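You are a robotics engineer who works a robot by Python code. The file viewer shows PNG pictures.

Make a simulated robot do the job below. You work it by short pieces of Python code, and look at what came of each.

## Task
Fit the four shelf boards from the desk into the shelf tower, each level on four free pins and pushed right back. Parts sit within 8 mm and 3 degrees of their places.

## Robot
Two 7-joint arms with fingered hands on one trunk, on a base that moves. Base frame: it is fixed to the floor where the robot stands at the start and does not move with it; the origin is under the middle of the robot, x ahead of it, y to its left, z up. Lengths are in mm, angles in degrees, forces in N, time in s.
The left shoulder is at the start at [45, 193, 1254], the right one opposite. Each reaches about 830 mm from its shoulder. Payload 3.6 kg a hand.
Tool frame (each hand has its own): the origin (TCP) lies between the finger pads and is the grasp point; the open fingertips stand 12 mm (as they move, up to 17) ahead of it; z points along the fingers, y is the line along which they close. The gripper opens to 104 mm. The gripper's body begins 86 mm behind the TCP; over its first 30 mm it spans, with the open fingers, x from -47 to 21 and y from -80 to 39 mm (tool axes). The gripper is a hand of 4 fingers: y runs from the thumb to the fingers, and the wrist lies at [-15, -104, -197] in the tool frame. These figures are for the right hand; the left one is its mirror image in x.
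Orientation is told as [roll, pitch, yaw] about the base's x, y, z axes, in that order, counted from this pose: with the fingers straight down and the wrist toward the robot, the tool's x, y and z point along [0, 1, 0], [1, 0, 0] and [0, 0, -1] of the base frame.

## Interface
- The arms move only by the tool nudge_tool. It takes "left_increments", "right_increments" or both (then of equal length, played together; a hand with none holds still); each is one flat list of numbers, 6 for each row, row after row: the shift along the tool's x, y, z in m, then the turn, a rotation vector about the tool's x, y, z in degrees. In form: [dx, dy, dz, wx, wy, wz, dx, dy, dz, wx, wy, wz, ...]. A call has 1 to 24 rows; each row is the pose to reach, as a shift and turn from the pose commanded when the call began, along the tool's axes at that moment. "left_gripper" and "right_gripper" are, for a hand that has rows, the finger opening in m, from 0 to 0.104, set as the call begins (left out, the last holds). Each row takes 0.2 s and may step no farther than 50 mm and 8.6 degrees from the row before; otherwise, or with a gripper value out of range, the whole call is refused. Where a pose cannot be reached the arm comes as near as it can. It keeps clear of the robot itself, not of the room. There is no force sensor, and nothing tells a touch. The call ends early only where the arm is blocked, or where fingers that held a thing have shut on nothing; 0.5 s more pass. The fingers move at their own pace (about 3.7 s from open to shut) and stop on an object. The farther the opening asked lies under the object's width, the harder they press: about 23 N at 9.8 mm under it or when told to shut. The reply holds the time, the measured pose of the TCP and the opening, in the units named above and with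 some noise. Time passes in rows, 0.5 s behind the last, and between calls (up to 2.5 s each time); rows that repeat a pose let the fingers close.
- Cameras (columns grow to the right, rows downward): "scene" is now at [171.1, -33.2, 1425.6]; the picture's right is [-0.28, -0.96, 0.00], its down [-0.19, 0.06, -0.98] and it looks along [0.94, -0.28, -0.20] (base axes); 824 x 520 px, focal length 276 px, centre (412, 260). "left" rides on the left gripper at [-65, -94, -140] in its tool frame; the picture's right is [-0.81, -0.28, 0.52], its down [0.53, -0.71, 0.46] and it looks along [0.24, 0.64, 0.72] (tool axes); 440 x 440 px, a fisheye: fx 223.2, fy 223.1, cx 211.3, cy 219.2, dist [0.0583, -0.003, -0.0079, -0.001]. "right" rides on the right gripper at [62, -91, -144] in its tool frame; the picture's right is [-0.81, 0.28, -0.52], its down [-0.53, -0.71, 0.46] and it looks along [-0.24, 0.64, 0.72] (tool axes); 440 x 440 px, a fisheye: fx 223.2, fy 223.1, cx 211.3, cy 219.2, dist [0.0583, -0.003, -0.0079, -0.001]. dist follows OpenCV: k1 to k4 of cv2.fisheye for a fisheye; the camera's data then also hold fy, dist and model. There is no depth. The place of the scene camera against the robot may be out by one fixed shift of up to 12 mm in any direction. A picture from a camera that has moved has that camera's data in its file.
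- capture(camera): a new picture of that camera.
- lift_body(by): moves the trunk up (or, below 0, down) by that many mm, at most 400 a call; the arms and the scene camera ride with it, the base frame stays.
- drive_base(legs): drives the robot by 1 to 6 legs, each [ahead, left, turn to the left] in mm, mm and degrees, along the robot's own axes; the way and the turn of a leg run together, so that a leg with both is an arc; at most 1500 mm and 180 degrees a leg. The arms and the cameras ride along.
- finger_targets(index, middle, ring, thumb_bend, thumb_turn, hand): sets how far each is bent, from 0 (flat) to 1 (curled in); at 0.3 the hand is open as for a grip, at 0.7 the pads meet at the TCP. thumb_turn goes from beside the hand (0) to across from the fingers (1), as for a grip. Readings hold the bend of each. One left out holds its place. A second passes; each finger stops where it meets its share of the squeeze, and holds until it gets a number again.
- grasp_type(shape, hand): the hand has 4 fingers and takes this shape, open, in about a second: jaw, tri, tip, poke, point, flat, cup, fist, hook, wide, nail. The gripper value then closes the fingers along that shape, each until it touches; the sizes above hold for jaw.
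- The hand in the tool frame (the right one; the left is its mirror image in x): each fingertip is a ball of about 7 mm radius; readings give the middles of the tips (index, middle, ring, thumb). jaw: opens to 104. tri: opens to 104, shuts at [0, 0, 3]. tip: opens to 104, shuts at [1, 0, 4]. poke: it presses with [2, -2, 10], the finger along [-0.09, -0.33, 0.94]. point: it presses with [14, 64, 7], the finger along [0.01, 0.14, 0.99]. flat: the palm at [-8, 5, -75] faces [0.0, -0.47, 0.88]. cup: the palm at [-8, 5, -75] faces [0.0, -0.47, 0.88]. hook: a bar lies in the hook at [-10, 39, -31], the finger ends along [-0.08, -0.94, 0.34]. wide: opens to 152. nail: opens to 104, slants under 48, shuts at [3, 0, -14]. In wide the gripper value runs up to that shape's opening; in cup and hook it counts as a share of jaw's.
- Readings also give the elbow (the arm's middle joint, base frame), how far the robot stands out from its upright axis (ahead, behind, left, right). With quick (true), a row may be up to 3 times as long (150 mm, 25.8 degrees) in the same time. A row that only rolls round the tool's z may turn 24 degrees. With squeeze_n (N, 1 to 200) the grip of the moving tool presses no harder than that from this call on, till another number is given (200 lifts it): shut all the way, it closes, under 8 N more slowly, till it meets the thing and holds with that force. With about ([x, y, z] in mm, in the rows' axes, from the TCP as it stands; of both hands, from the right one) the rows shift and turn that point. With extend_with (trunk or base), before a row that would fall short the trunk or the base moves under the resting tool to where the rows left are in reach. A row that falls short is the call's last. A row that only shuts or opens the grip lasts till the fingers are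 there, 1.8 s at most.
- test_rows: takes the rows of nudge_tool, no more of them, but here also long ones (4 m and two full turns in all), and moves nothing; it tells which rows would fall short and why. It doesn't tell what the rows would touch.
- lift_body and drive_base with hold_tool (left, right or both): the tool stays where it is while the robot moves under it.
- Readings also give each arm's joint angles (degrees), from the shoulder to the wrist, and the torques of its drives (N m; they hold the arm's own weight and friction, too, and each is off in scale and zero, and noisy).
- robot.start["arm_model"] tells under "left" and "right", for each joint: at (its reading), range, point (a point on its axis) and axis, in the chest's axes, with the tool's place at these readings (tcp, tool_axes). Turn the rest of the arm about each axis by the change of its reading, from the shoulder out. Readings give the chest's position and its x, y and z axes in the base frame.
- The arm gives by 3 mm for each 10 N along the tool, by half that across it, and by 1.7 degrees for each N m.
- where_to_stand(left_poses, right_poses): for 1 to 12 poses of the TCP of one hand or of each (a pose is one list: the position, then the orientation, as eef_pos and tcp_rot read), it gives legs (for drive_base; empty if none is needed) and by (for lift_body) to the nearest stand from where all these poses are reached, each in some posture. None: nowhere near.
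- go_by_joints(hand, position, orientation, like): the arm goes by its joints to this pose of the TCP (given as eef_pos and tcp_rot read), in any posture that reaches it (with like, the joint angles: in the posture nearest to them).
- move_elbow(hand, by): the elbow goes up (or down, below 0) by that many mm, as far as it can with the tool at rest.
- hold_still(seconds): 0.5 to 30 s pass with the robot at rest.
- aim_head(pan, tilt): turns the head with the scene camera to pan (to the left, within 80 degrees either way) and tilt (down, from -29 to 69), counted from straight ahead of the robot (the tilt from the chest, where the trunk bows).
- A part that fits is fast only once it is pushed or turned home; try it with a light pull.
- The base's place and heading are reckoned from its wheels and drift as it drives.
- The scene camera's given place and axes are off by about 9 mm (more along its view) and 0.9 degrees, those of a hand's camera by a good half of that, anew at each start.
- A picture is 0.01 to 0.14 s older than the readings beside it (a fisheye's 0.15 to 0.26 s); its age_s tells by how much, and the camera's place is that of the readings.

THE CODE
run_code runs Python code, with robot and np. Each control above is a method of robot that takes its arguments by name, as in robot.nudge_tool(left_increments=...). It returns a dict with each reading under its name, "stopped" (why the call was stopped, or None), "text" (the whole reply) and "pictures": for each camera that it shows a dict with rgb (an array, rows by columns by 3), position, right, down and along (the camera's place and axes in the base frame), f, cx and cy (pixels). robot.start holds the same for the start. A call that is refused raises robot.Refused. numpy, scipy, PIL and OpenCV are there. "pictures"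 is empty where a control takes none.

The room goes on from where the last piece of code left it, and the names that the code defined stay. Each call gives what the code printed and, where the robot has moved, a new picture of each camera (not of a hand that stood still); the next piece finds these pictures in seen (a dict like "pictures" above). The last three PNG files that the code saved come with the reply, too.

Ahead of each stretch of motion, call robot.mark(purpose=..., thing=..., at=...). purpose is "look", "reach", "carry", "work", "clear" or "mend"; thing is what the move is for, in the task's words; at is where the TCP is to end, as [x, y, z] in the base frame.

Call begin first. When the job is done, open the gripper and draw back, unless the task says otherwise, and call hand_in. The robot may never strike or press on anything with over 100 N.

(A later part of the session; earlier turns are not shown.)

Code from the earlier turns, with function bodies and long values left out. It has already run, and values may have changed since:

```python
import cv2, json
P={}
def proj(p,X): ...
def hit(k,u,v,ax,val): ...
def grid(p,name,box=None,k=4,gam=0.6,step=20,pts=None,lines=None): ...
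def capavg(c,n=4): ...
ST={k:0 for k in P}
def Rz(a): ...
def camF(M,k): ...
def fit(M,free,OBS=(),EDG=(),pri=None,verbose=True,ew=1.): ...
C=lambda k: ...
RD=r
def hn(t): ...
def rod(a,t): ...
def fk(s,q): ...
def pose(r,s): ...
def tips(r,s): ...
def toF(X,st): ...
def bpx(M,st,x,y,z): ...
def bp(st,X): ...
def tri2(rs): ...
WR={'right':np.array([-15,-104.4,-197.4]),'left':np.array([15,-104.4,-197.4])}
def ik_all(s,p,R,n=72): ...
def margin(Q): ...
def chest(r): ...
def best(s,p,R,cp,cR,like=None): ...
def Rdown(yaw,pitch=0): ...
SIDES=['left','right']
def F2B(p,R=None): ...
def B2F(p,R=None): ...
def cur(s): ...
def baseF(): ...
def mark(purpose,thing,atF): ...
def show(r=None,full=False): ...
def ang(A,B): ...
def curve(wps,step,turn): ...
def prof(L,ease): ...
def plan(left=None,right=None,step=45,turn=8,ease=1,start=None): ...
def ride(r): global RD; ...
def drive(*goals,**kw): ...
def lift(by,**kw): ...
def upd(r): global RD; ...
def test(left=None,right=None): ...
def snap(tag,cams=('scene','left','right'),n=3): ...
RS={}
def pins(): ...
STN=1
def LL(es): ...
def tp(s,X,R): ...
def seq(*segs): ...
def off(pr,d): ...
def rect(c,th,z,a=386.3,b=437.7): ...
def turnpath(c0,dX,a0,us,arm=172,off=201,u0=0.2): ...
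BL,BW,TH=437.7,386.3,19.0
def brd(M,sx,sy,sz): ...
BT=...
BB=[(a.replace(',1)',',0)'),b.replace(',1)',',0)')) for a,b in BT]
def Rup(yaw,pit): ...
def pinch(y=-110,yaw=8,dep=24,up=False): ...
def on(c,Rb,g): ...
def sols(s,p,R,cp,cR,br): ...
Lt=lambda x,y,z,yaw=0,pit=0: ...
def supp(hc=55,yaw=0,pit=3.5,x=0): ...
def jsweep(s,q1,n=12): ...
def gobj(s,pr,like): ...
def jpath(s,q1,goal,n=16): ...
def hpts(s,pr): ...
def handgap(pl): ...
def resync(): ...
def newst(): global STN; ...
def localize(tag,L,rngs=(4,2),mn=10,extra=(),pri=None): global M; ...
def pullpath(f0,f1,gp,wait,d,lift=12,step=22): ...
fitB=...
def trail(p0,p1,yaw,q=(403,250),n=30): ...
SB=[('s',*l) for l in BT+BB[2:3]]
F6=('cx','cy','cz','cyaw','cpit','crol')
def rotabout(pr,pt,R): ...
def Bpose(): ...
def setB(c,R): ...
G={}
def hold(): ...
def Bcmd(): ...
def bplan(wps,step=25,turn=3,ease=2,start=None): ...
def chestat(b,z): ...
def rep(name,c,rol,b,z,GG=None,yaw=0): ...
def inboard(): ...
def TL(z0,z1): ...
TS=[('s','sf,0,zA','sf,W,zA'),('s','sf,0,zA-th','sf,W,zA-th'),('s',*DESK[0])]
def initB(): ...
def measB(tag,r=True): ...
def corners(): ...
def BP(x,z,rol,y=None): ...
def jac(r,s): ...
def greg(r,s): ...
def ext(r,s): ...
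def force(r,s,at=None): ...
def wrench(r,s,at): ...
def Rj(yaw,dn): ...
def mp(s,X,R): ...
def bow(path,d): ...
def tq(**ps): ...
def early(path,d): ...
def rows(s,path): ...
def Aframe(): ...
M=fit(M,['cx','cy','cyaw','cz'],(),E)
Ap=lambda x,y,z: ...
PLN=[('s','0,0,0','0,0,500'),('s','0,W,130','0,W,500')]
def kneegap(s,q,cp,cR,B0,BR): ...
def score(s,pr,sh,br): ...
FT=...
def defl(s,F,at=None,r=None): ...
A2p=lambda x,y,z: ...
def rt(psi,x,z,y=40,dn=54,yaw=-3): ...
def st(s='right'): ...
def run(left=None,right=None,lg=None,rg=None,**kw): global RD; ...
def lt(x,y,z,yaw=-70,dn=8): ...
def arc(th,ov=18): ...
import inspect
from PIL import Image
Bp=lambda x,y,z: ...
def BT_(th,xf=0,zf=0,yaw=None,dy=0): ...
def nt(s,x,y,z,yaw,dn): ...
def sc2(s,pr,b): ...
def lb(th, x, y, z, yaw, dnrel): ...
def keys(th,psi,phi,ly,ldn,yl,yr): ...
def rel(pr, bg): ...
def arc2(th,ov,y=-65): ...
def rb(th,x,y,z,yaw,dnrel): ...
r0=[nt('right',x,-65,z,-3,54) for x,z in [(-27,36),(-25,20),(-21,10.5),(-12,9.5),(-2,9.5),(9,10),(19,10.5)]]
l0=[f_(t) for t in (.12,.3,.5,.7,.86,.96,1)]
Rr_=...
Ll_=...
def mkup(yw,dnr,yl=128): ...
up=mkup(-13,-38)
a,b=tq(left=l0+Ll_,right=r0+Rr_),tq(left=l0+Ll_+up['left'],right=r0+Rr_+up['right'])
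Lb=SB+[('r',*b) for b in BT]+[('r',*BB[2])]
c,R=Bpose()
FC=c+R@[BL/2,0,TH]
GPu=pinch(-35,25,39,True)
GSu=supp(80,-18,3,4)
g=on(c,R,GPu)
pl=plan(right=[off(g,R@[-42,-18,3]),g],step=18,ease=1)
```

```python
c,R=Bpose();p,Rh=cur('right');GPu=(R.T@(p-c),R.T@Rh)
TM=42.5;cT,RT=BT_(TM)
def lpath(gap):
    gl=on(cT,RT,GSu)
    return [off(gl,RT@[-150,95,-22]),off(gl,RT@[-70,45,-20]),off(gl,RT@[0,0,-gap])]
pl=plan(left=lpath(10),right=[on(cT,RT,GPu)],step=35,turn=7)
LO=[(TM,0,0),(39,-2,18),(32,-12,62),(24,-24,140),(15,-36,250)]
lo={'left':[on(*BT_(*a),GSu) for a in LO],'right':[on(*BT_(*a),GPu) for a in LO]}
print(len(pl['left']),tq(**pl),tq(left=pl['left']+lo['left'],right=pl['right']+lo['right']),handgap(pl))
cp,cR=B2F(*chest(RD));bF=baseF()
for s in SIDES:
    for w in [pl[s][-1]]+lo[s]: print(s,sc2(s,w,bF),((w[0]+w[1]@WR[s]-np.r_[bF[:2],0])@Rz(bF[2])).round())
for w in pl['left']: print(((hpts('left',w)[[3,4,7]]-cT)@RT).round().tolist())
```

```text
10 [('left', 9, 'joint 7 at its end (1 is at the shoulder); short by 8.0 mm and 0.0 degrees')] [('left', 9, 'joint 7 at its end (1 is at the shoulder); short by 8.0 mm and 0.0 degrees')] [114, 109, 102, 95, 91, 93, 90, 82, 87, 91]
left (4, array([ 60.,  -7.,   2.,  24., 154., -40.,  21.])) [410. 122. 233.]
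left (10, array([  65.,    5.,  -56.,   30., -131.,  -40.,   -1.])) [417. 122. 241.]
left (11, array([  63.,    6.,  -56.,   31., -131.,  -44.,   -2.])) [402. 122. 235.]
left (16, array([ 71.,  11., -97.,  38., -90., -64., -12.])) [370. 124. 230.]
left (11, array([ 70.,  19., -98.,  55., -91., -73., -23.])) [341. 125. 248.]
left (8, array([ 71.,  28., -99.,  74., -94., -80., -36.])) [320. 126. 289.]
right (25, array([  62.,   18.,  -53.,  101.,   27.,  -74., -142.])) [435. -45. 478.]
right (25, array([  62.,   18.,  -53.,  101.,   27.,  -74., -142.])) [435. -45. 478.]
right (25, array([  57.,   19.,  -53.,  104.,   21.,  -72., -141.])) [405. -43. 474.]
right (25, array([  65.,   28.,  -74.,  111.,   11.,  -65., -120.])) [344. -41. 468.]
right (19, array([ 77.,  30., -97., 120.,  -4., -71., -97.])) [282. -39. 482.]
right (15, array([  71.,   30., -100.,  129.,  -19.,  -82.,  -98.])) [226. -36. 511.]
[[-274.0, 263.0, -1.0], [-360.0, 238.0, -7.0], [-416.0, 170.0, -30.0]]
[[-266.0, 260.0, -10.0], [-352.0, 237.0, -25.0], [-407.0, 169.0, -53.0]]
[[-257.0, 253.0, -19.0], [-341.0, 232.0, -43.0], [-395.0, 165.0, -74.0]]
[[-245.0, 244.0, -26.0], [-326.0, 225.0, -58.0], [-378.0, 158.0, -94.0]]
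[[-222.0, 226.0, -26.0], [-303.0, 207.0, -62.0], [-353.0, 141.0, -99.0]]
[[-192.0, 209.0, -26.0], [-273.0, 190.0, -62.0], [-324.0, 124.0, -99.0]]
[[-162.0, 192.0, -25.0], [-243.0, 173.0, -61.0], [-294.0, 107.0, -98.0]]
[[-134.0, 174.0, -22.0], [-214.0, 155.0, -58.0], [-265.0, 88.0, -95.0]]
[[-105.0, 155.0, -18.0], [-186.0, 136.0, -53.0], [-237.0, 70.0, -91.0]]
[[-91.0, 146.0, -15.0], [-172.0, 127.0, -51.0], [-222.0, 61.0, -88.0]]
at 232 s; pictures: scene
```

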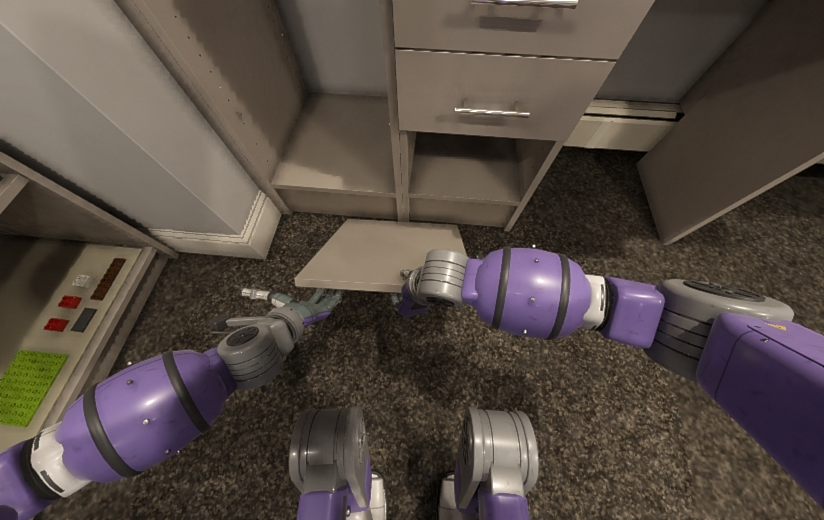

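```python
for yw in (-5,-12,-18,-26,-35,-50):
    gs=supp(80,yw,3,4);print('yaw',yw,'wrist',(gs[0]+gs[1]@WR['left']).round())
    for a in [(TM,0,0),(32,-12,62),(24,-24,140)]:
        w=on(*BT_(*a),gs);Q=ik_all('left',cR.T@(w[0]-cp),cR.T@w[1])
        if len(Q)==0: print('  none');continue
        Q=Q[(Q[:,5]>0)&(Q[:,1]>-20)&(Q[:,0]>0)]
        o=[]
        for j3 in (-45,-70,-95,-120):
            q=Q[np.argmin(abs(Q[:,2]-j3))].copy();q[6]%=360;o.append(q.round().astype(int).tolist())
        print('  ',a,o)
```

```text
yaw -5 wrist [-230.    9.  -78.]
   (42.5, 0, 0) [[63, -3, -44, 28, 56, 41, 156], [68, 1, -69, 28, 82, 46, 153], [74, 1, -93, 28, 106, 53, 154], [80, -1, -122, 28, 133, 59, 158]]
   (32, -12, 62) [[56, 0, -46, 36, 51, 52, 156], [62, 4, -70, 36, 77, 59, 152], [69, 5, -94, 36, 101, 67, 152], [76, 3, -119, 36, 124, 74, 155]]
   (24, -24, 140) [[48, 6, -46, 53, 51, 56, 150], [57, 12, -71, 53, 76, 66, 144], [68, 13, -96, 53, 99, 77, 143], [79, 10, -120, 53, 120, 88, 147]]
yaw -12 wrist [-228.   37.  -78.]
   (42.5, 0, 0) [[63, 1, -46, 30, 47, 38, 169], [68, 5, -70, 30, 75, 44, 164], [74, 5, -95, 30, 99, 50, 163], [80, 4, -120, 30, 122, 57, 166]]
   (32, -12, 62) [[56, 4, -46, 38, 44, 49, 166], [62, 8, -71, 38, 71, 56, 161], [70, 9, -96, 38, 95, 65, 160], [78, 7, -121, 38, 118, 73, 162]]
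   (24, -24, 140) [[48, 10, -47, 55, 45, 53, 159], [58, 15, -71, 55, 71, 63, 152], [69, 17, -97, 55, 94, 74, 150], [80, 13, -122, 55, 115, 86, 153]]
yaw -18 wrist [-222.   61.  -78.]
   (42.5, 0, 0) [[64, 3, -46, 28, 36, 38, 183], [69, 6, -71, 28, 65, 43, 177], [75, 7, -96, 28, 91, 49, 175], [80, 5, -121, 28, 114, 55, 177]]
   (32, -12, 62) [[57, 6, -47, 37, 37, 49, 177], [63, 10, -72, 37, 65, 55, 170], [71, 11, -97, 37, 89, 63, 168], [78, 8, -122, 37, 112, 71, 170]]
   (24, -24, 140) [[49, 12, -47, 54, 39, 51, 168], [59, 18, -72, 54, 66, 61, 160], [68, 19, -93, 54, 85, 70, 157], [79, 16, -118, 54, 106, 82, 158]]
yaw -26 wrist [-212.   91.  -78.]
  none
   (32, -12, 62) [[58, 6, -43, 31, 21, 52, 193], [64, 10, -68, 31, 49, 56, 186], [70, 11, -93, 31, 75, 62, 182], [76, 9, -118, 31, 99, 69, 182]]
   (24, -24, 140) [[51, 15, -47, 52, 30, 52, 182], [60, 20, -72, 52, 58, 60, 172], [69, 21, -94, 52, 77, 68, 168], [80, 18, -120, 52, 99, 80, 168]]
yaw -35 wrist [-195.  123.  -78.]
  none
  none
   (24, -24, 140) [[53, 14, -43, 45, 14, 56, 199], [61, 20, -68, 45, 42, 61, 189], [71, 21, -95, 45, 68, 69, 182], [80, 18, -121, 45, 91, 79, 181]]
yaw -50 wrist [-156.  169.  -78.]
  none
  none
  none
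at 232 s; pictures: none, as the robot has not moved
```

```python
for yw,x in [(-15,10),(-14,10),(-13,11),(-12,12),(-10,12)]:
    GSu=supp(80,yw,3,x)
    pl=plan(left=lpath(9),right=[on(cT,RT,GPu)],step=35,turn=7)
    lo={'left':[on(*BT_(*a),GSu) for a in LO],'right':[on(*BT_(*a),GPu) for a in LO]}
    print(yw,x,(GSu[0]+GSu[1]@WR['left']).round(),tq(**pl),tq(left=pl['left']+lo['left'],right=pl['right']+lo['right']),min(handgap(pl)))
grid(C('s41'),'a',(190,270,360,410),k=6);grid(C('s41'),'b',(390,230,560,360),k=6)
```

```text
-15 10 [-224.   55.  -78.] ok ok 82
-14 10 [-225.   51.  -78.] ok ok 81
-13 11 [-225.   48.  -78.] ok ok 80
-12 12 [-226.   45.  -78.] ok ok 79
-10 12 [-227.   37.  -78.] ok ok 76
at 232 s; pictures: scene, a.png, b.png
```

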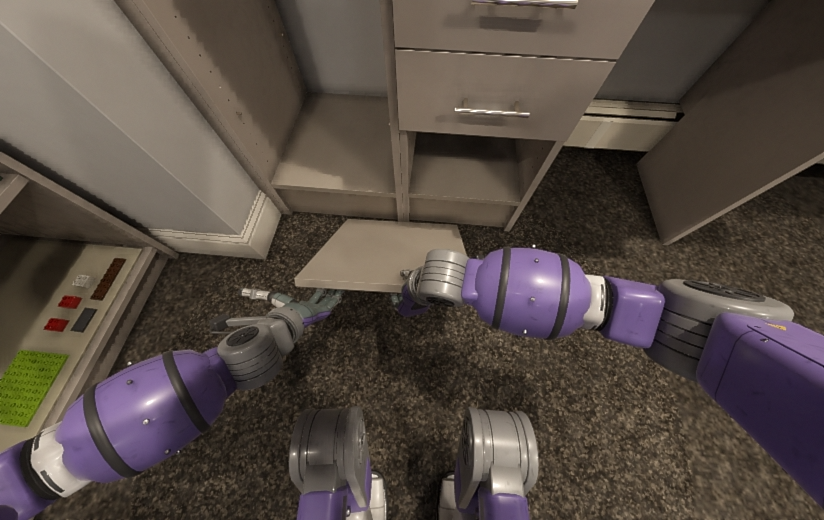

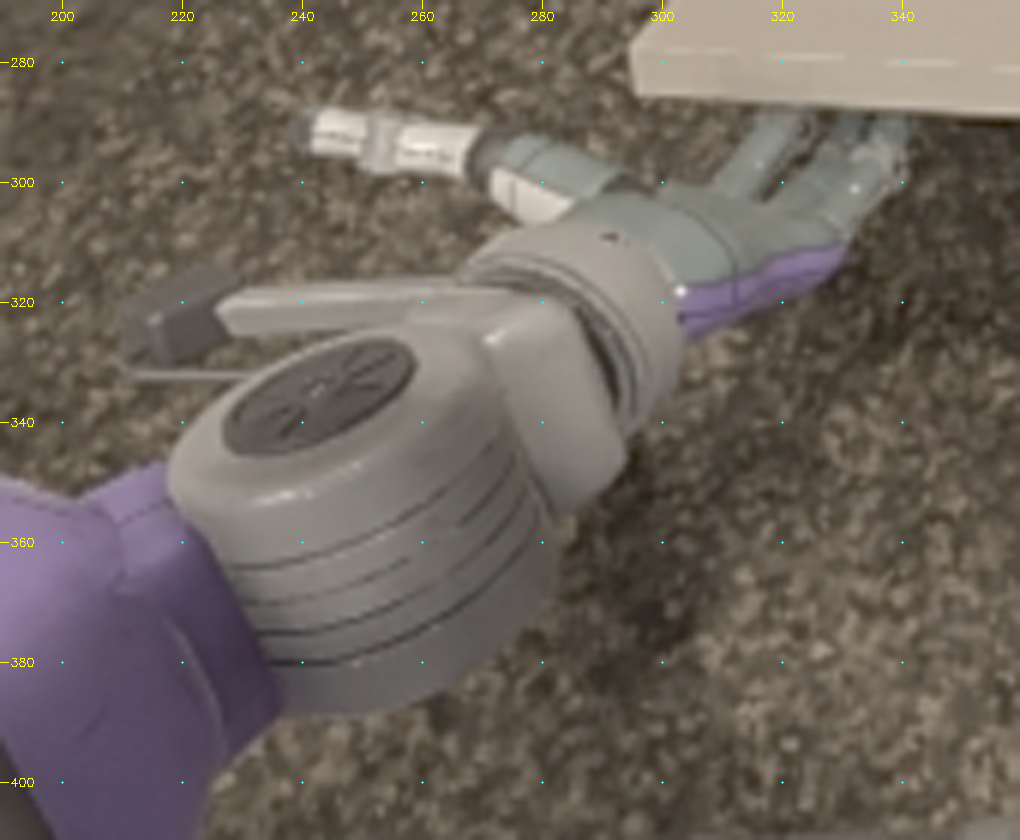

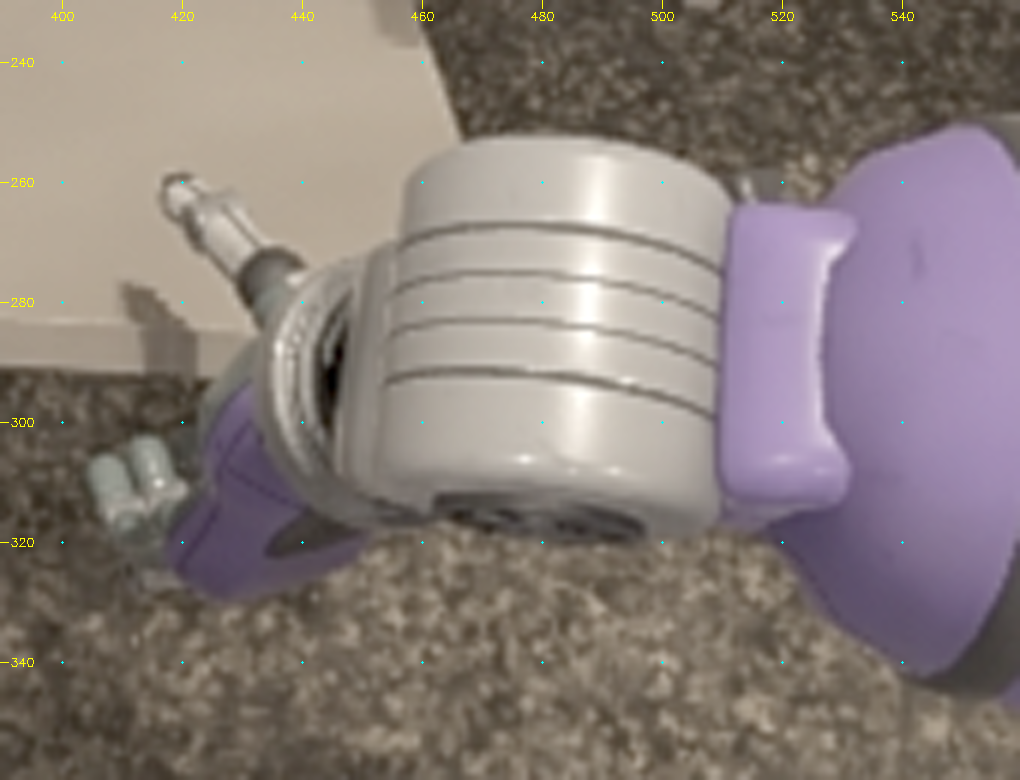

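```python
GSu=supp(80,-14,3,8)
pl=plan(left=lpath(10),right=[off(on(cT,RT,GPu),RT@[0,0,4])],step=35,turn=7)
pl['right']=plan(right=[pl['right'][-1]],step=8)['right'];pl['right']+=[pl['right'][-1]]*(len(pl['left'])-len(pl['right']))
mark('mend','shelf board',pl['left'][-1][0])
if tq(**pl)=='ok':
    upd(robot.finger_targets(index=0,middle=0,ring=0,thumb_bend=0,thumb_turn=0,hand='left'));st();st('left');print(RD['right_width'])
    if FT('right')[2]>4 or RD['right_width']>6:
        run(**pl);show();st();st('left')
```

```text
t 232.8 err [-2.2 -0.9 -3.6] [-0.4  0.4  0.3] tau [ 4.7 -0.5  4.1  1.  -0.9  0.6  0.1] F [ 3.  -1.3  8.7] tips [[111.0, -30.2, 243.2], [107.0, -14.5, 247.5], [98.4, -0.8, 254.0], [127.0, -26.5, 266.8]] [0.61, 0.61, 0.61, 0.66, 1.0]
t 232.8 err [-0.1  1.5 -0.8] [-0.1 -0.1 -0.2] tau [-0.5 -0.3 -0.1 -0.   0.  -0.1  0.1] F [ 0.2 -0.4 -0.4] tips [[121.5, 144.3, 227.5], [114.1, 127.8, 210.1], [98.0, 108.7, 213.7], [65.2, 275.4, 336.3]] [0.17, 0.07, 0.01, 0.0, 0.06]
17.1
t 236.5 stopped None base [-805.2 -119.9    4.4] chest [-659. -108.  789.] bow 47.6 travel [0.0, 536.0] out [657.0, 289.0, 260.0, 372.0]
  left [-184.8    0.5  215.2] err [ 0.4 -0.3 -0.2] [-0.1  0.1 -0.2] w 168.7 bend [0.0, 0.0, 0.0, 0.0, 0.06] elbow [-543.   81.  482.] 
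      q [67.3, 3.0, -65.3, 24.9, 62.6, 43.8, 173.2] tq [10.11, 0.37, 1.65, 2.99, -0.17, 0.79, -0.09]
  right [-304.7  -59.6  274.6] err [-2.5 -0.7 -4.7] [-0.2  0.4  0.4] w 16.6 bend [0.61, 0.61, 0.61, 0.66, 1.0] elbow [-440. -403.  548.] 
      q [85.9, 27.3, -84.2, 100.1, 38.8, -59.6, -119.5] tq [14.36, 0.03, 8.69, 5.84, -0.96, 1.03, 0.01]
  ! left joints allow a turn about the tool's z of [10.0, 0.0]
  ! right joints allow a turn about the tool's z of [130.0, -140.0]
t 236.5 err [-2.5 -0.7 -4.7] [-0.2  0.4  0.4] tau [ 4.7 -0.3  3.7  1.4 -0.9  0.8  0.1] F [ 2.9 -1.   8.9] tips [[123.6, -31.4, 256.3], [118.6, -14.6, 261.5], [111.0, -1.9, 267.7], [139.3, -26.7, 280.0]] [0.61, 0.61, 0.61, 0.66, 1.0]
t 236.5 err [ 0.4 -0.3 -0.2] [-0.1  0.1 -0.2] tau [ 0.3  0.8 -0.2 -0.2  0.1 -0.   0.1] F [ 0.3  0.5 -0.4] tips [[269.2, 17.9, 115.1], [271.9, -6.9, 113.4], [261.5, -24.9, 121.7], [179.3, 150.7, 203.6]] [0.0, 0.0, 0.0, 0.0, 0.06]
at 237 s; pictures: scene, right, left
```

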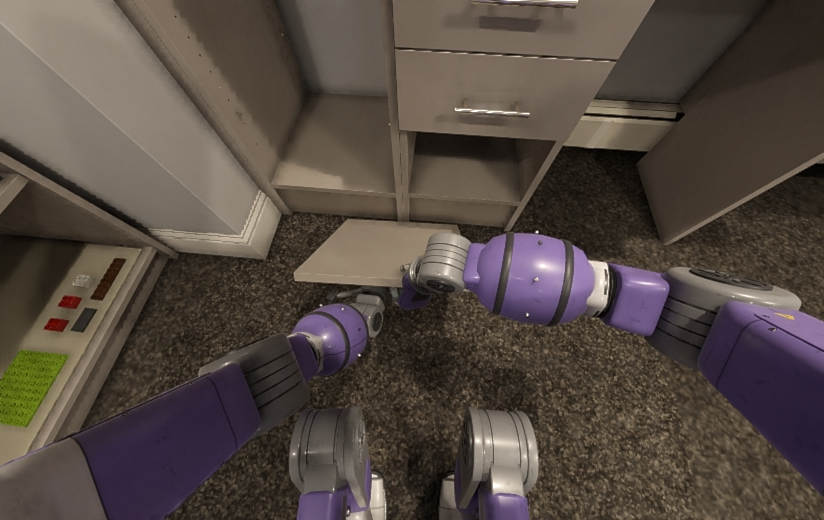

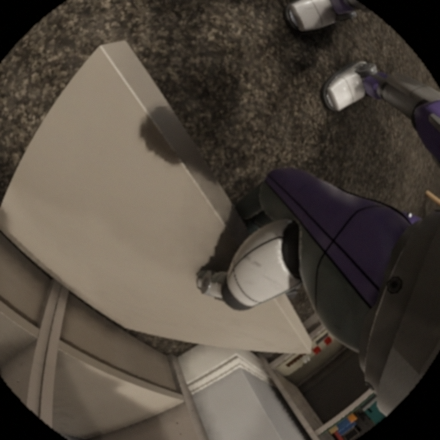

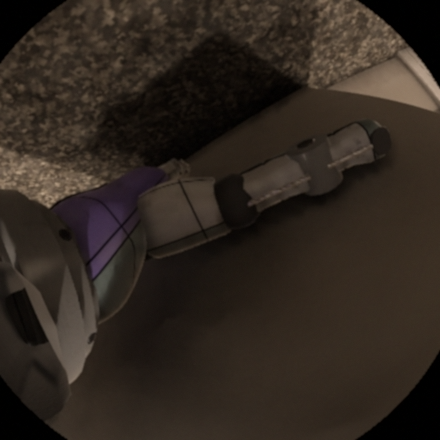

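```python
snap('42');setB(*BT_(42.3))
Lb=SB+[('r',*b) for b in BT]+[('r',*BB[2]),('l',*BB[0]),('l',*BB[1])]
E=fitB('42',Lb,free=F6,rngs=(3,2,1.5),pri={k:(M[k],s) for k,s in zip(F6,(5,5,4,2,2,1))})
inboard();corners();print('drawer',hit(C('s42'),398,131,0,-19),hit(C('s42'),455,110,0,-42))
def armgap(s,q,cp,cR,c,R):
    pts=((fk(s,q)[2]@cR.T+cp)-c)@R;out=[]
    for t,r in [(0,52),(.2,48),(.3,50),(.42,60),(.55,54),(.75,40),(1,55)]:
        p=pts[5]+(pts[3]-pts[5])*t;out.append(np.linalg.norm(np.maximum(abs(p-[0,0,TH/2])-[BL/2,BW/2,TH/2],0))-r)
    return round(min(out))
def lrep(c,R,cp,cR,B0,BR,gs=None,j3s=(-30,-50,-70,-90)):
    w=on(c,R,gs or GSu);Q=ik_all('left',cR.T@(w[0]-cp),cR.T@w[1])
    if len(Q)==0: print('  none');return
    Q=Q[(Q[:,5]>0)&(Q[:,1]>-20)&(Q[:,0]>-60)]
    for j3 in j3s:
        q=Q[np.argmin(abs(Q[:,2]-j3))];print('    ',q.round().astype(int),'board',armgap('left',q,cp,cR,c,R),'knee',kneegap('left',q,cp,cR,B0,BR))
cp,cR=B2F(*chest(RD));bF=baseF();BR=Rz(bF[2]);B0=np.r_[bF[:2],0]
print('now',armgap('left',np.array(RD['left_joint angles']),cp,cR,*Bpose()))
for a in [(32,-6,62),(24,-14,140),(20,-14,200),(15,-30,250),(18,-20,260)]:
    print(a);lrep(*BT_(*a),cp,cR,B0,BR)
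```

```text
cx=-180.45±0.24; cy=-19.52±0.77; cz=142.50±0.56; cyaw=1.36±0.19; cpit=41.92±0.08; crol=0.31±0.25 rms 0.41
s42 brd(M,-1,1,0) | brd(M,-1,-1,0) 23 0.74 0.13
r42 brd(M,-1,1,1) | brd(M,-1,-1,1) 16 -0.84 0.24
left [[26.0, 13.0, -13.6], [30.0, -11.7, -12.2], [17.2, -30.1, -12.3], [-103.9, 142.0, -11.9]]
right [[-175.0, -42.2, -4.0], [-182.8, -25.6, -4.0], [-192.9, -13.2, -4.9], [-179.3, -36.7, 24.0]]
hn [[-12.1, 104.9, 0.5], [11.0, 114.6, 1.1], [31.9, 106.5, 1.0], [-106.7, -51.6, 10.5]] cam [-177.7  114.5  -40.1] wrist [-229.5   46.2  -81.8]
gaps rear L/R 212.3 -208.8 front L/R 220.1 -216.5 | rear X [-21.6 -13.7] front X [-347.2 -339.3] | bottom z RL,RR,FL,FR [ -2.9  -4.5 289.5 287.9]
drawer [-19.  -21.1 399.7] [ -42.  -137.4  475.2]
now 30
(32, -6, 62)
     [ 54   1 -32  36  23  47 177] board 26 knee -12
     [ 58   6 -51  36  47  50 170] board 26 knee 3
     [ 63   8 -71  36  69  56 165] board 24 knee 17
     [ 69   9 -91  36  88  62 164] board 20 knee 28
(24, -14, 140)
     [ 45   4 -28  53  18  47 174] board 26 knee -41
     [ 52  12 -51  53  49  53 161] board 25 knee -19
     [ 59  16 -71  53  70  61 156] board 18 knee 1
     [ 68  17 -92  53  88  70 154] board 11 knee 20
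(20, -14, 200)
     [ 41   9 -32  66  27  45 166] board 26 knee -38
     [ 48  17 -51  66  51  52 154] board 26 knee -17
     [ 58  22 -71  66  71  62 148] board 18 knee 1
     [ 69  23 -92  66  89  73 146] board 7 knee 19
(15, -30, 250)
     [ 37  10 -32  73  26  48 164] board 26 knee -52
     [ 45  19 -51  73  49  55 152] board 22 knee -32
     [ 55  24 -71  73  69  66 144] board 13 knee -12
     [ 65  26 -87  73  81  75 142] board 2 knee 3
(18, -20, 260)
     [ 36  12 -32  82  32  38 159] board 26 knee -47
     [ 44  22 -50  82  57  48 145] board 26 knee -23
     [ 56  28 -70  82  76  60 138] board 20 knee 1
     [ 67  30 -87  82  87  71 136] board 7 knee 18
at 237 s; pictures: none, as the robot has not moved
```

```python
M['cz']+=2.5
c,R=Bpose();by=M['cyaw'];FC=c+R@[BL/2,0,TH];FC[2]=0;th0=M['cpit'];print(FC,BT_(th0)[0]-c)
c,R=BT_(th0)
for s in SIDES:
    p,Rh=cur(s);G[s]=(R.T@(p-c),R.T@Rh)
print(G['left'][0],GSu[0],G['right'][0],R.T@(B2F(*pose(RD,'right'))[0]-c))
GL=(G['left'][0]+[0,0,11],G['left'][1]);GR=(G['right'][0]+[-3,0,-5],G['right'][1])
for LO in ([(39,-1,18,1.2,3),(32,-6,65,1,18),(24,-12,160,.5,48),(15,-22,285,0,85)],[(39,-1,18,1.2,3),(32,-6,65,1,25),(24,-12,170,.5,65),(15,-22,310,0,110)]):
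    lo={'left':[on(*BT_(*a),GL) for a in LO],'right':[on(*BT_(*a),GR) for a in LO]}
    print(tq(**lo))
    for a,wl,wr in zip(LO[1:],lo['left'][1:],lo['right'][1:]):
        print(a,((wl[0]+wl[1]@WR['left']-B0)@BR).round(),((wr[0]+wr[1]@WR['right']-B0)@BR).round(),sc2('right',wr,bF));lrep(*BT_(*a),cp,cR,B0,BR,gs=GL)
```

```text
[ -4.955 -15.444   0.   ] [ 0.002 -0.102  1.208]
[-49.392  20.602  48.686] [-48.785  20.408  56.958] [-180.245  -36.355   17.047] [-178.948  -37.019   11.88 ]
ok
(32, -6, 65, 1, 18) [377. 133. 239.] [352. -19. 476.] (25, array([  66.,   24.,  -74.,  110.,   12.,  -68., -120.]))
     [ 52   4 -28  43  18  42 180] board 22 knee -10
     [ 57  10 -52  43  49  47 169] board 22 knee 9
     [ 63  13 -72  43  71  54 164] board 22 knee 24
     [ 70  14 -92  43  90  61 162] board 19 knee 38
(24, -12, 160, 0.5, 48) [356. 168. 274.] [297.  18. 507.] (25, array([ 78.,  20., -93., 116.,   1., -78., -99.]))
     [ 43  14 -31  65  28  41 173] board 22 knee 0
     [ 50  22 -51  65  53  49 161] board 22 knee 18
     [ 60  27 -72  65  73  59 155] board 20 knee 35
     [ 68  28 -89  65  86  67 153] board 13 knee 46
(15, -22, 285, 0, 85) [340. 210. 329.] [244.  64. 551.] (21, array([  72.,    9.,  -94.,  120.,  -12.,  -94., -104.]))
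     [ 36  27 -32  86  37  43 167] board 22 knee 38
     [ 46  37 -52  86  59  53 155] board 22 knee 54
     [ 57  41 -71  86  73  63 150] board 15 knee 62
     [ 70  43 -91  86  84  73 147] board 6 knee 62
ok
(32, -6, 65, 1, 25) [377. 140. 239.] [352. -12. 476.] (25, array([  66.,   23.,  -74.,  109.,   11.,  -69., -120.]))
     [  51    4  -28   43   18   42 -179] board 22 knee -6
     [ 57  11 -52  43  49  47 169] board 22 knee 11
     [ 63  14 -72  43  71  54 165] board 22 knee 26
     [ 69  15 -88  43  86  59 163] board 21 knee 37
(24, -12, 170, 0.5, 65) [357. 185. 284.] [298.  35. 517.] (25, array([  78.,   17.,  -92.,  116.,    2.,  -81., -100.]))
     [ 42  17 -31  69  29  40 174] board 22 knee 12
     [ 49  26 -50  69  54  47 161] board 22 knee 31
     [ 60  31 -72  69  74  58 155] board 20 knee 48
     [ 69  32 -90  69  87  67 153] board 13 knee 59
(15, -22, 310, 0, 110) [342. 235. 354.] [246.  89. 576.] (17, array([  73.,    4.,  -92.,  119.,  -11.,  -98., -106.]))
     [ 33  31 -29  92  39  40 167] board 22 knee 63
     [ 44  42 -50  92  62  52 154] board 22 knee 73
     [ 57  47 -70  92  75  62 149] board 16 knee 73
     [ 72  49 -92  92  86  73 147] board 6 knee 73
at 237 s; pictures: scene
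```

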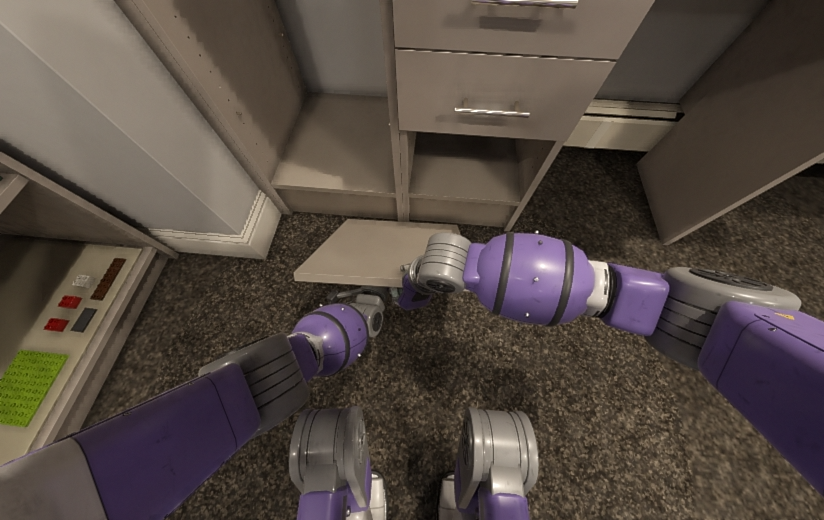

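```python
LO=[(th0,0,0,by,0),(39,-1,18,1.2,3),(32,-6,65,.8,18),(24,-13,160,.4,48),(15,-24,285,0,85)]
f,L=curve([BT_(*a) for a in LO],22,3.2);bs=[f(0),f(0.004)]+[f(t) for t in prof(L,2)]
ul=[6,13]+list(np.linspace(16,12,len(bs)-2));ur=[0,.6]+[1]*(len(bs)-2)
pl={'left':[on(c_,R_,(G['left'][0]+[0,0,u],G['left'][1])) for (c_,R_),u in zip(bs,ul)],'right':[on(c_,R_,(G['right'][0]+u*np.array([-3,0,-5]),G['right'][1])) for (c_,R_),u in zip(bs,ur)]}
print(len(bs),tq(**pl));mark('mend','shelf board',pl['right'][-1][0])
if tq(**pl)=='ok':
    run(**pl);show();st();st('left')
```

```text
16 ok
t 240.2 stopped None base [-805.2 -119.9    4.4] chest [-658. -108.  789.] bow 47.6 travel [0.0, 536.0] out [604.0, 289.0, 454.0, 278.0]
  left [-280.    88.5  403.6] err [-2.7 -1.6 -9.4] [ 0.8  3.3 -0.7] w 168.6 bend [0.0, 0.0, 0.0, 0.07, 0.0] elbow [-651.  269.  524.] 
      q [49.6, 40.7, -60.8, 88.1, 68.0, 55.5, 149.8] tq [17.56, 5.68, 11.8, 11.12, -2.68, 4.82, -0.2]
  right [-414.8   33.3  400.6] err [ 4.3  0.1 -0.1] [-0.1  0.  -0.2] w 15.5 bend [0.62, 0.63, 0.64, 0.66, 1.0] elbow [-494. -311.  491.] 
      q [74.0, 9.3, -94.6, 120.1, -11.1, -94.1, -101.9] tq [3.81, -5.31, 1.46, 7.01, 0.12, 0.36, -0.13]
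  ! left joints allow a turn about the tool's z of [40.0, -10.0]
  ! right joints allow a turn about the tool's z of [50.0, -40.0]
t 240.2 err [ 4.3  0.1 -0.1] [-0.1  0.  -0.2] tau [-1.4 -1.9 -1.8  1.7  0.5  0.2 -0. ] F [-6.2 -1.3  3.5] tips [[28.8, 69.8, 381.5], [22.4, 84.9, 383.9], [12.3, 98.8, 388.3], [32.8, 72.1, 409.9]] [0.62, 0.63, 0.64, 0.66, 1.0]
t 240.2 err [-2.7 -1.6 -9.4] [ 0.8  3.3 -0.7] tau [11.8 -0.9  8.   6.3 -2.1  4.1 -0. ] F [10.3 -2.  16.2] tips [[216.3, 108.7, 306.2], [220.1, 83.1, 303.4], [205.1, 64.7, 310.6], [105.3, 248.0, 354.4]] [0.0, 0.0, 0.0, 0.07, 0.0]
at 240 s; pictures: scene, right, left
```

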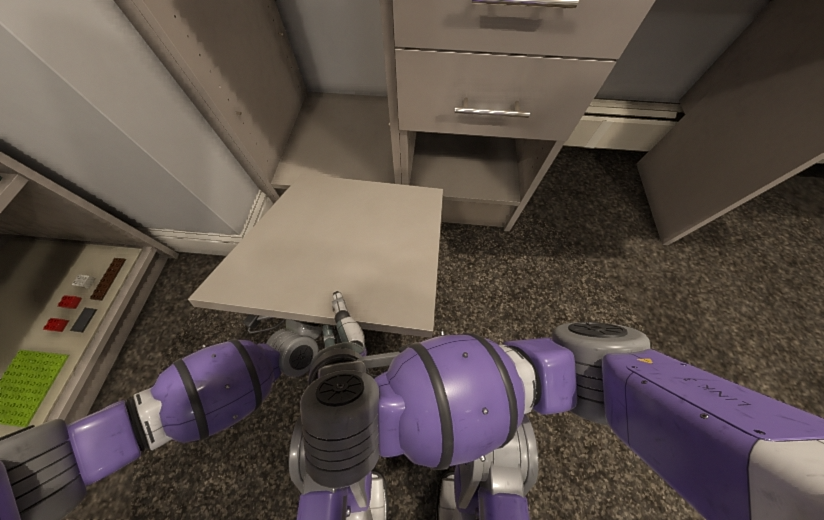

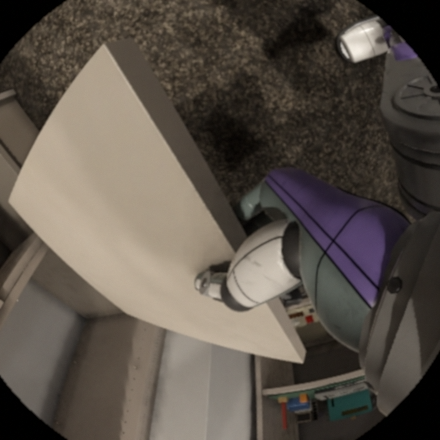

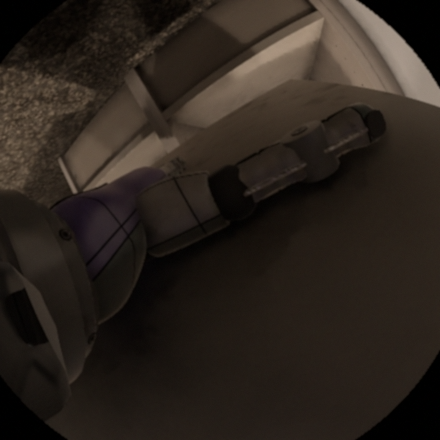

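```python
def keep(tag,src=None):
    src=src or seen
    for c in src: P[c[0]+tag]=dict(src[c]);ST[c[0]+tag]=STN
    RS[tag]=RD
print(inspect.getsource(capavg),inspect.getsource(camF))
keep('43');setB(*BT_(15.3,-20,282,0,85))
Lb=SB+[('r',*b) for b in BT]+[('r',*BB[2]),('l',*BB[0]),('l',*BB[1])]
E=fitB('43',Lb,free=F6,rngs=(5,3,2,1.5),pri={k:(M[k],s) for k,s in zip(F6,(8,8,6,2,2,2))})
inboard();corners()
grid(C('s43'),'a',(170,150,470,400),k=4,lines=LL(BT+BB[2:3]))
grid(C('r43'),'b',(0,20,340,400),k=3,lines=LL(BT+BB[2:3]))
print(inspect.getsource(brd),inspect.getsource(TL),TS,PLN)
```

```text
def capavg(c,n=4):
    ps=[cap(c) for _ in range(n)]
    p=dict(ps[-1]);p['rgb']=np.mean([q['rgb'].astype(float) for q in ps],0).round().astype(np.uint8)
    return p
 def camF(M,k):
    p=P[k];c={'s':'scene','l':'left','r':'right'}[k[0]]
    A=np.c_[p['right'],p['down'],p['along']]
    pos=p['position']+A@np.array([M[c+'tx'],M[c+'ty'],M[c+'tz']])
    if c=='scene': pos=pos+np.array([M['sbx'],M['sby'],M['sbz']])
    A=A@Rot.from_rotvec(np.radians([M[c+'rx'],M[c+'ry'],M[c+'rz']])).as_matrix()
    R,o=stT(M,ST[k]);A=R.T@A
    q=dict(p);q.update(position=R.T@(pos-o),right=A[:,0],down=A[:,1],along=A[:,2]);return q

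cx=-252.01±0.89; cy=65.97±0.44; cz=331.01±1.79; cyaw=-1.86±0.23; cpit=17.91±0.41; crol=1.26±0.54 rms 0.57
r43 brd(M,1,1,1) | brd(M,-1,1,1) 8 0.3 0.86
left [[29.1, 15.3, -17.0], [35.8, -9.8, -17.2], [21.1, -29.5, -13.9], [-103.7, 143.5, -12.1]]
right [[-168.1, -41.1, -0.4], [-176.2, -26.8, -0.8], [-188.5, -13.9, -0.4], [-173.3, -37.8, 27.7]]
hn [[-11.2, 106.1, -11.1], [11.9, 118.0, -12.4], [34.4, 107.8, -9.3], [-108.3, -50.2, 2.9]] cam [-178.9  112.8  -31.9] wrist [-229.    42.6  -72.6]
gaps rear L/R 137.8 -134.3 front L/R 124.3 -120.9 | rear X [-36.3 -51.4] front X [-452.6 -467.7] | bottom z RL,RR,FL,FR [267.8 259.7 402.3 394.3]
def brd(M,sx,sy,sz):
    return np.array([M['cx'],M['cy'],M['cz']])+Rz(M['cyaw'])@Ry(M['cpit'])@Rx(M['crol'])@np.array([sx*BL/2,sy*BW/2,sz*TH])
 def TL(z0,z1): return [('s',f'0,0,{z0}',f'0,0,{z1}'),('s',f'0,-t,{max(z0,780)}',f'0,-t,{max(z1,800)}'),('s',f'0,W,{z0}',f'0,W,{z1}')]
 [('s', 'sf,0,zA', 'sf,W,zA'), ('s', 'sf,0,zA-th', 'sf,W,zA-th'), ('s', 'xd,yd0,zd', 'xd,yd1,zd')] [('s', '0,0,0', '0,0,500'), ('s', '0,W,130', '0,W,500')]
at 240 s; pictures: a.png, b.png
```

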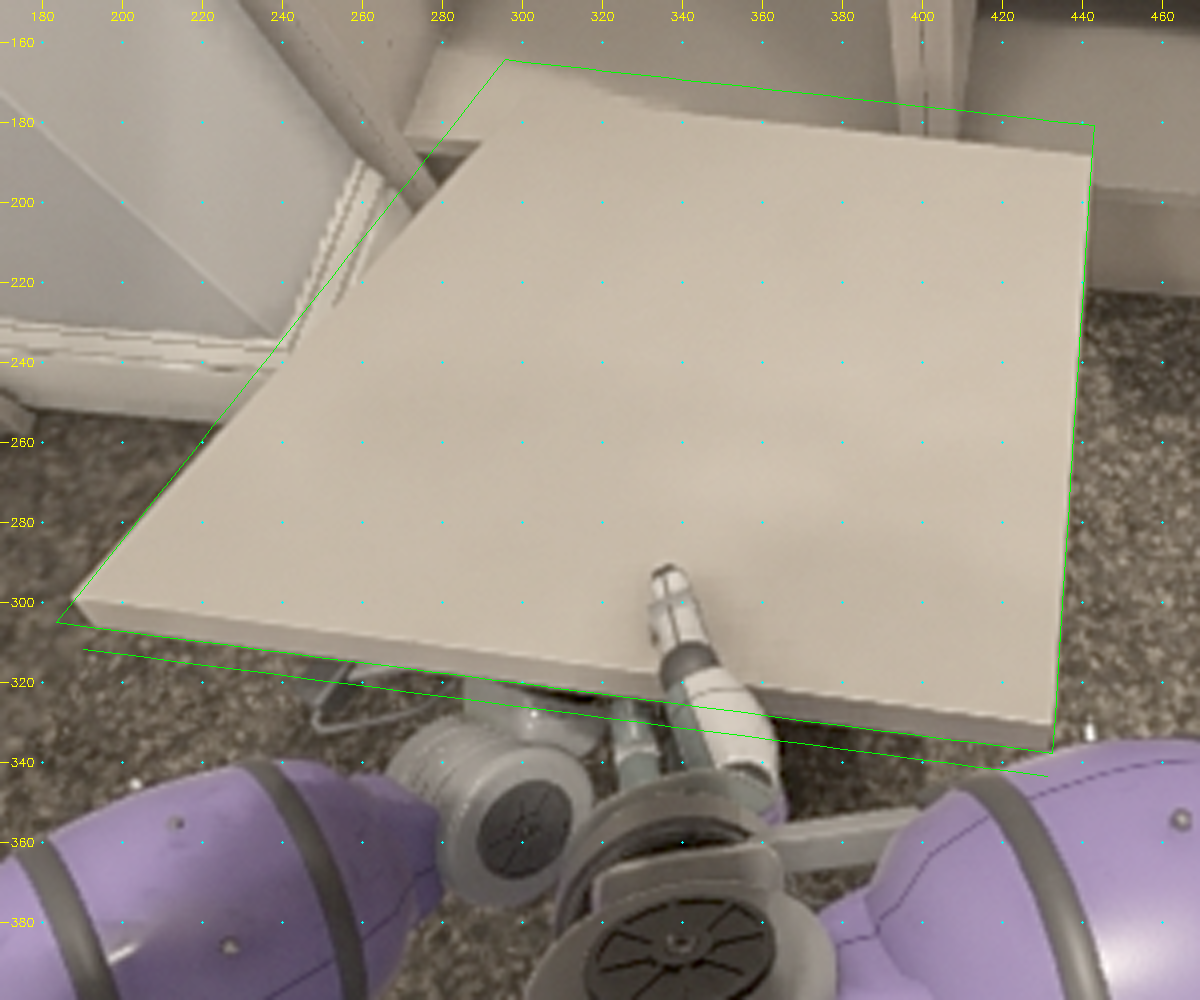

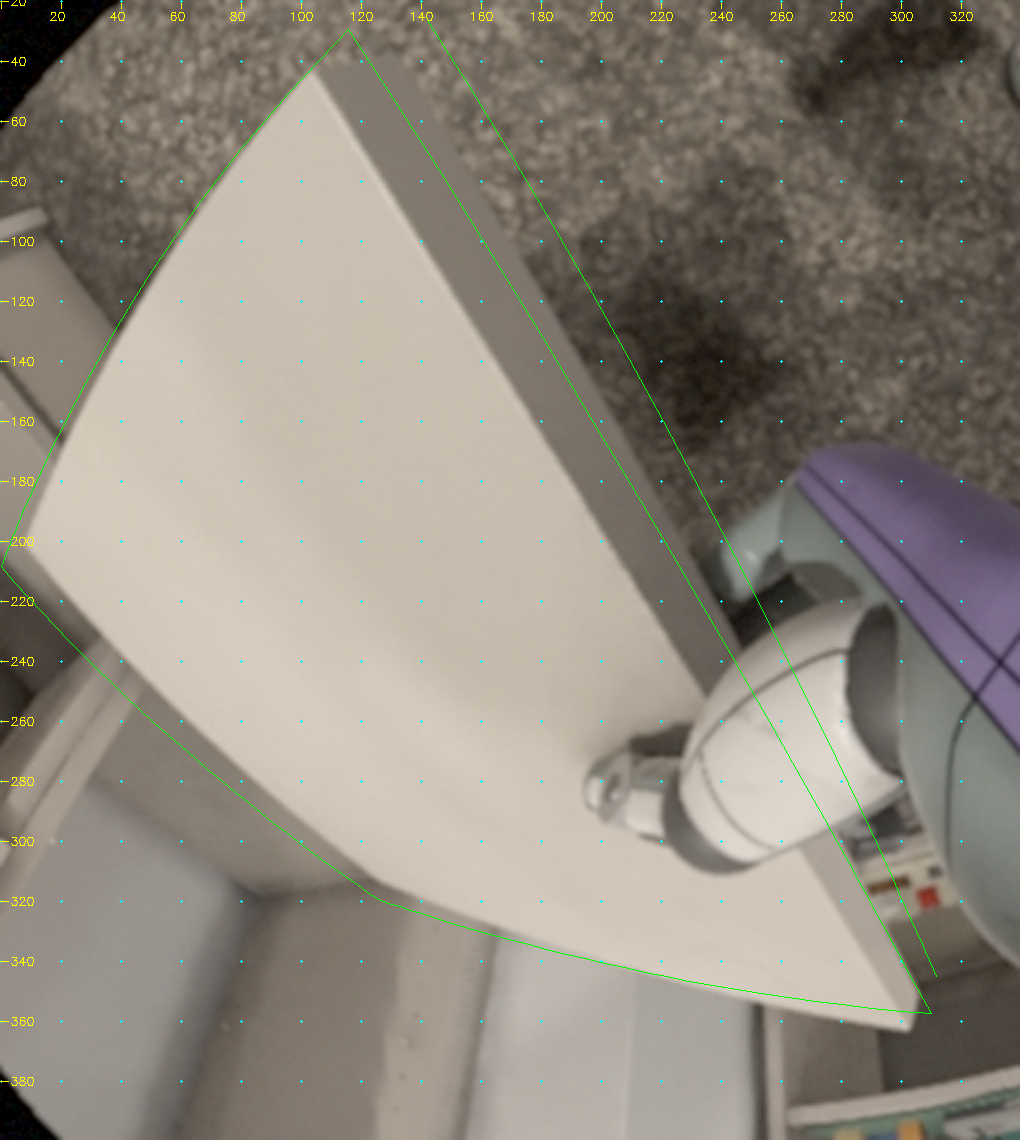

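```python
def cfit(obs,free=F6):
    global M
    M=fit(M,list(free),[(k,'brd(M,%d,%d,%d)'%c_,np.array(uv,float)) for k,c_,uv in obs],(),pri={k:(M[k],s) for k,s in zip(F6,(30,30,30,8,8,8))})
cfit([('s43',(-1,1,1),(187.5,298.5)),('s43',(-1,-1,1),(433,330.5)),('s43',(1,-1,1),(442.5,188.5)),('r43',(-1,-1,1),(104,43)),('r43',(1,-1,1),(8.5,201)),('r43',(1,1,1),(126,313.5)),('r43',(-1,1,1),(303.5,363))])
E=fitB('43',Lb,free=F6,rngs=(2,1.5),pri={k:(M[k],s) for k,s in zip(F6,(8,8,6,2,2,2))})
inboard();corners()
grid(C('l43'),'b',(100,20,440,300),k=3,lines=LL(BB))
print({k:round(v,2) for k,v in M.items()})
```

```text
cx=-246.18±1.20; cy=66.40±0.66; cz=319.51±1.49; cyaw=-1.64±0.21; cpit=20.94±0.27; crol=2.64±0.36 rms 1.21
cx=-247.47±0.38; cy=66.41±0.30; cz=322.58±0.46; cyaw=-1.79±0.11; cpit=21.04±0.09; crol=2.41±0.14 rms 0.34
s43 brd(M,-1,1,1) | brd(M,-1,-1,1) 28 0.01 0.65
left [[22.7, 14.7, -9.4], [29.5, -10.4, -8.8], [14.6, -30.1, -5.9], [-110.1, 142.7, -14.3]]
right [[-175.1, -41.7, -2.5], [-183.2, -27.3, -3.6], [-195.4, -14.4, -4.1], [-181.8, -37.8, 25.2]]
hn [[-11.2, 106.1, -11.1], [11.9, 118.0, -12.4], [34.4, 107.8, -9.3], [-108.3, -50.2, 2.9]] cam [-184.1  111.6  -37.6] wrist [-232.    40.6  -79.6]
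gaps rear L/R 137.1 -133.8 front L/R 124.4 -121.0 | rear X [-34.4 -52.3] front X [-442.7 -460.6] | bottom z RL,RR,FL,FR [251.6 236.4 408.7 393.6]
{'yaw': -7.88, 'ox': 432.94, 'oy': -79.51, 'W': 389.96, 't': 18.91, 'D': 441.92, 'sf': 2.74, 'zA': 1107.93, 'th': 19.53, 'zB': 1602.54, 'zC': 1857.81, 'xf': 44.98, 'xb': 392.59, 'z4': 1347.92, 'z3': 875.25, 'z2': 624.39, 'z1': 366.16, 'xd': -27.81, 'zd': 758.62, 'yd0': -19.8, 'yd1': -932.22, 'xw': 439.78, 'bx': 199.49, 'by': -508.39, 'byaw': -0.67, 'bw': 437.73, 'bd': 386.29, 'xh': 45.77, 'zh': 1335.16, 'hp': 32.19, 'xu': 100.0, 'zu': 1200.0, 'scenetx': -5.47, 'scenety': -3.02, 'scenetz': 0.7, 'scenerx': -0.24, 'scenery': -0.28, 'scenerz': -0.51, 'lefttx': -10.61, 'leftty': -2.12, 'lefttz': -7.71, 'leftrx': 0.29, 'leftry': 0.59, 'leftrz': 0.15, 'righttx': 0.11, 'rightty': -5.08, 'righttz': 3.84, 'rightrx': -0.04, 'rightry': 0.32, 'rightrz': -0.2, 'sbx': -6.52, 'sby': -2.33, 'sbz': 0.64, 'py': 6.89, 'yaw1': -8.07, 'ox1': 433.48, 'oy1': -81.46, 'cx': -247.47, 'cy': 66.41, 'cz': 322.58, 'cyaw': -1.79, 'cpit': 21.04, 'crol': 2.41, 'yaw2': -8.14, 'ox2': 431.69, 'oy2': -78.04, 'yaw3': -8.37, 'ox3': 433.15, 'oy3': -85.3, 'yaw4': -7.53, 'ox4': 437.15, 'oy4': -79.54, 'yaw5': -8.26, 'ox5': 431.94, 'oy5': -87.49, 'yaw6': -8.18, 'ox6': 432.44, 'oy6': -87.38, 'yaw7': -7.96, 'ox7': 433.81, 'oy7': -87.35, 'yaw8': -7.67, 'ox8': 432.97, 'oy8': -89.61}
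at 240 s; pictures: b.png
```

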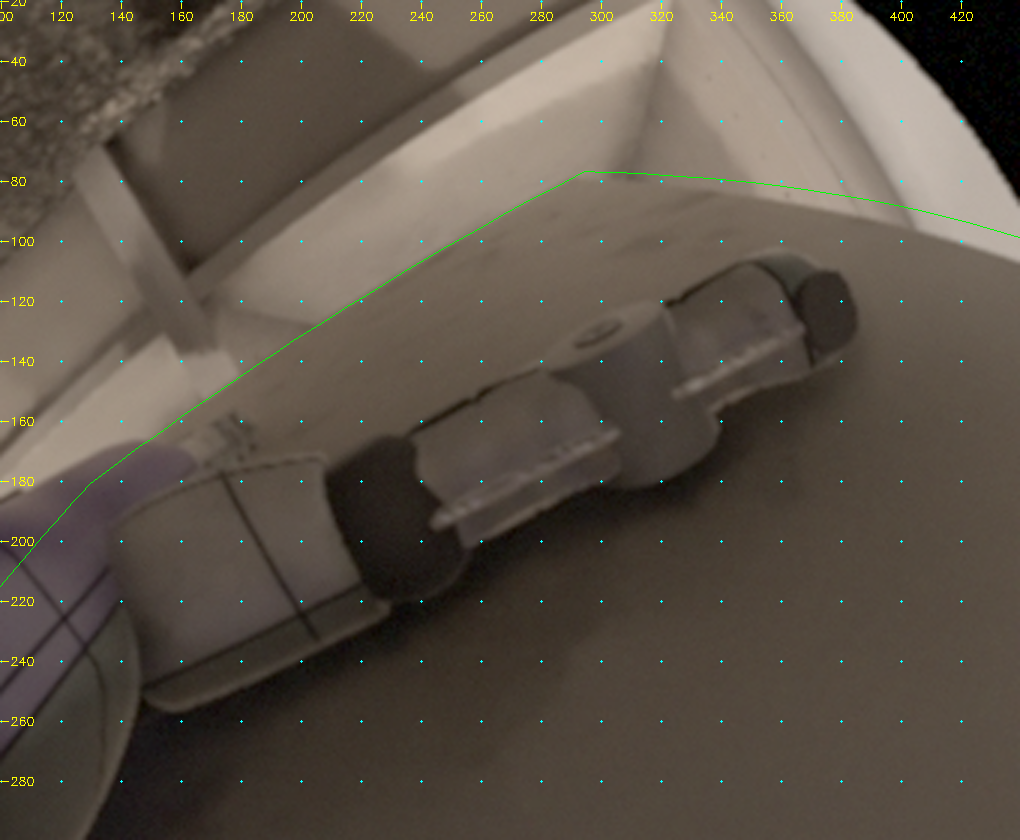

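```python
def pinpts(z): return np.array([[x,y,z] for x in (M['xf'],M['xb']) for y in (5,M['W']-5)])
def tiles(items,name,h=14,k=9,cols=4,gam=.8):
    T=[]
    for key,X in items:
        q=C(key);u,v=proj(q,X)[0];im=np.asarray(q['rgb'])
        if not(np.isfinite(u) and h<u<im.shape[1]-h and h<v<im.shape[0]-h): continue
        u0,v0=int(round(u))-h,int(round(v))-h;t=im[v0:v0+2*h,u0:u0+2*h].astype(float);t=(t-t.min())/(t.max()-t.min()+1)
        t=cv2.resize((255*t**gam).astype(np.uint8),None,fx=k,fy=k,interpolation=cv2.INTER_CUBIC)
        x,y=int((u-u0+.5)*k),int((v-v0+.5)*k)
        for d in ((1,0),(-1,0),(0,1),(0,-1)): cv2.line(t,(x+d[0]*4*k,y+d[1]*4*k),(x+d[0]*6*k,y+d[1]*6*k),(255,0,0),1)
        cv2.circle(t,(x,y),1,(255,0,0),-1);cv2.putText(t,f'{key} {np.round(X).astype(int).tolist()}',(2,12),0,.4,(0,255,255),1);cv2.putText(t,f'{u:.1f},{v:.1f}',(2,26),0,.4,(0,255,255),1);T.append(t)
    while len(T)%cols: T.append(np.zeros_like(T[0]))
    Image.fromarray(np.vstack([np.hstack(T[i:i+cols]) for i in range(0,len(T),cols)])).save(name+'.png')
tiles([(k,X) for k in ('s39','s40','l41','r41','r42','r43') for X in pinpts(370)],'a')
```

```text
at 240 s; pictures: a.png
```

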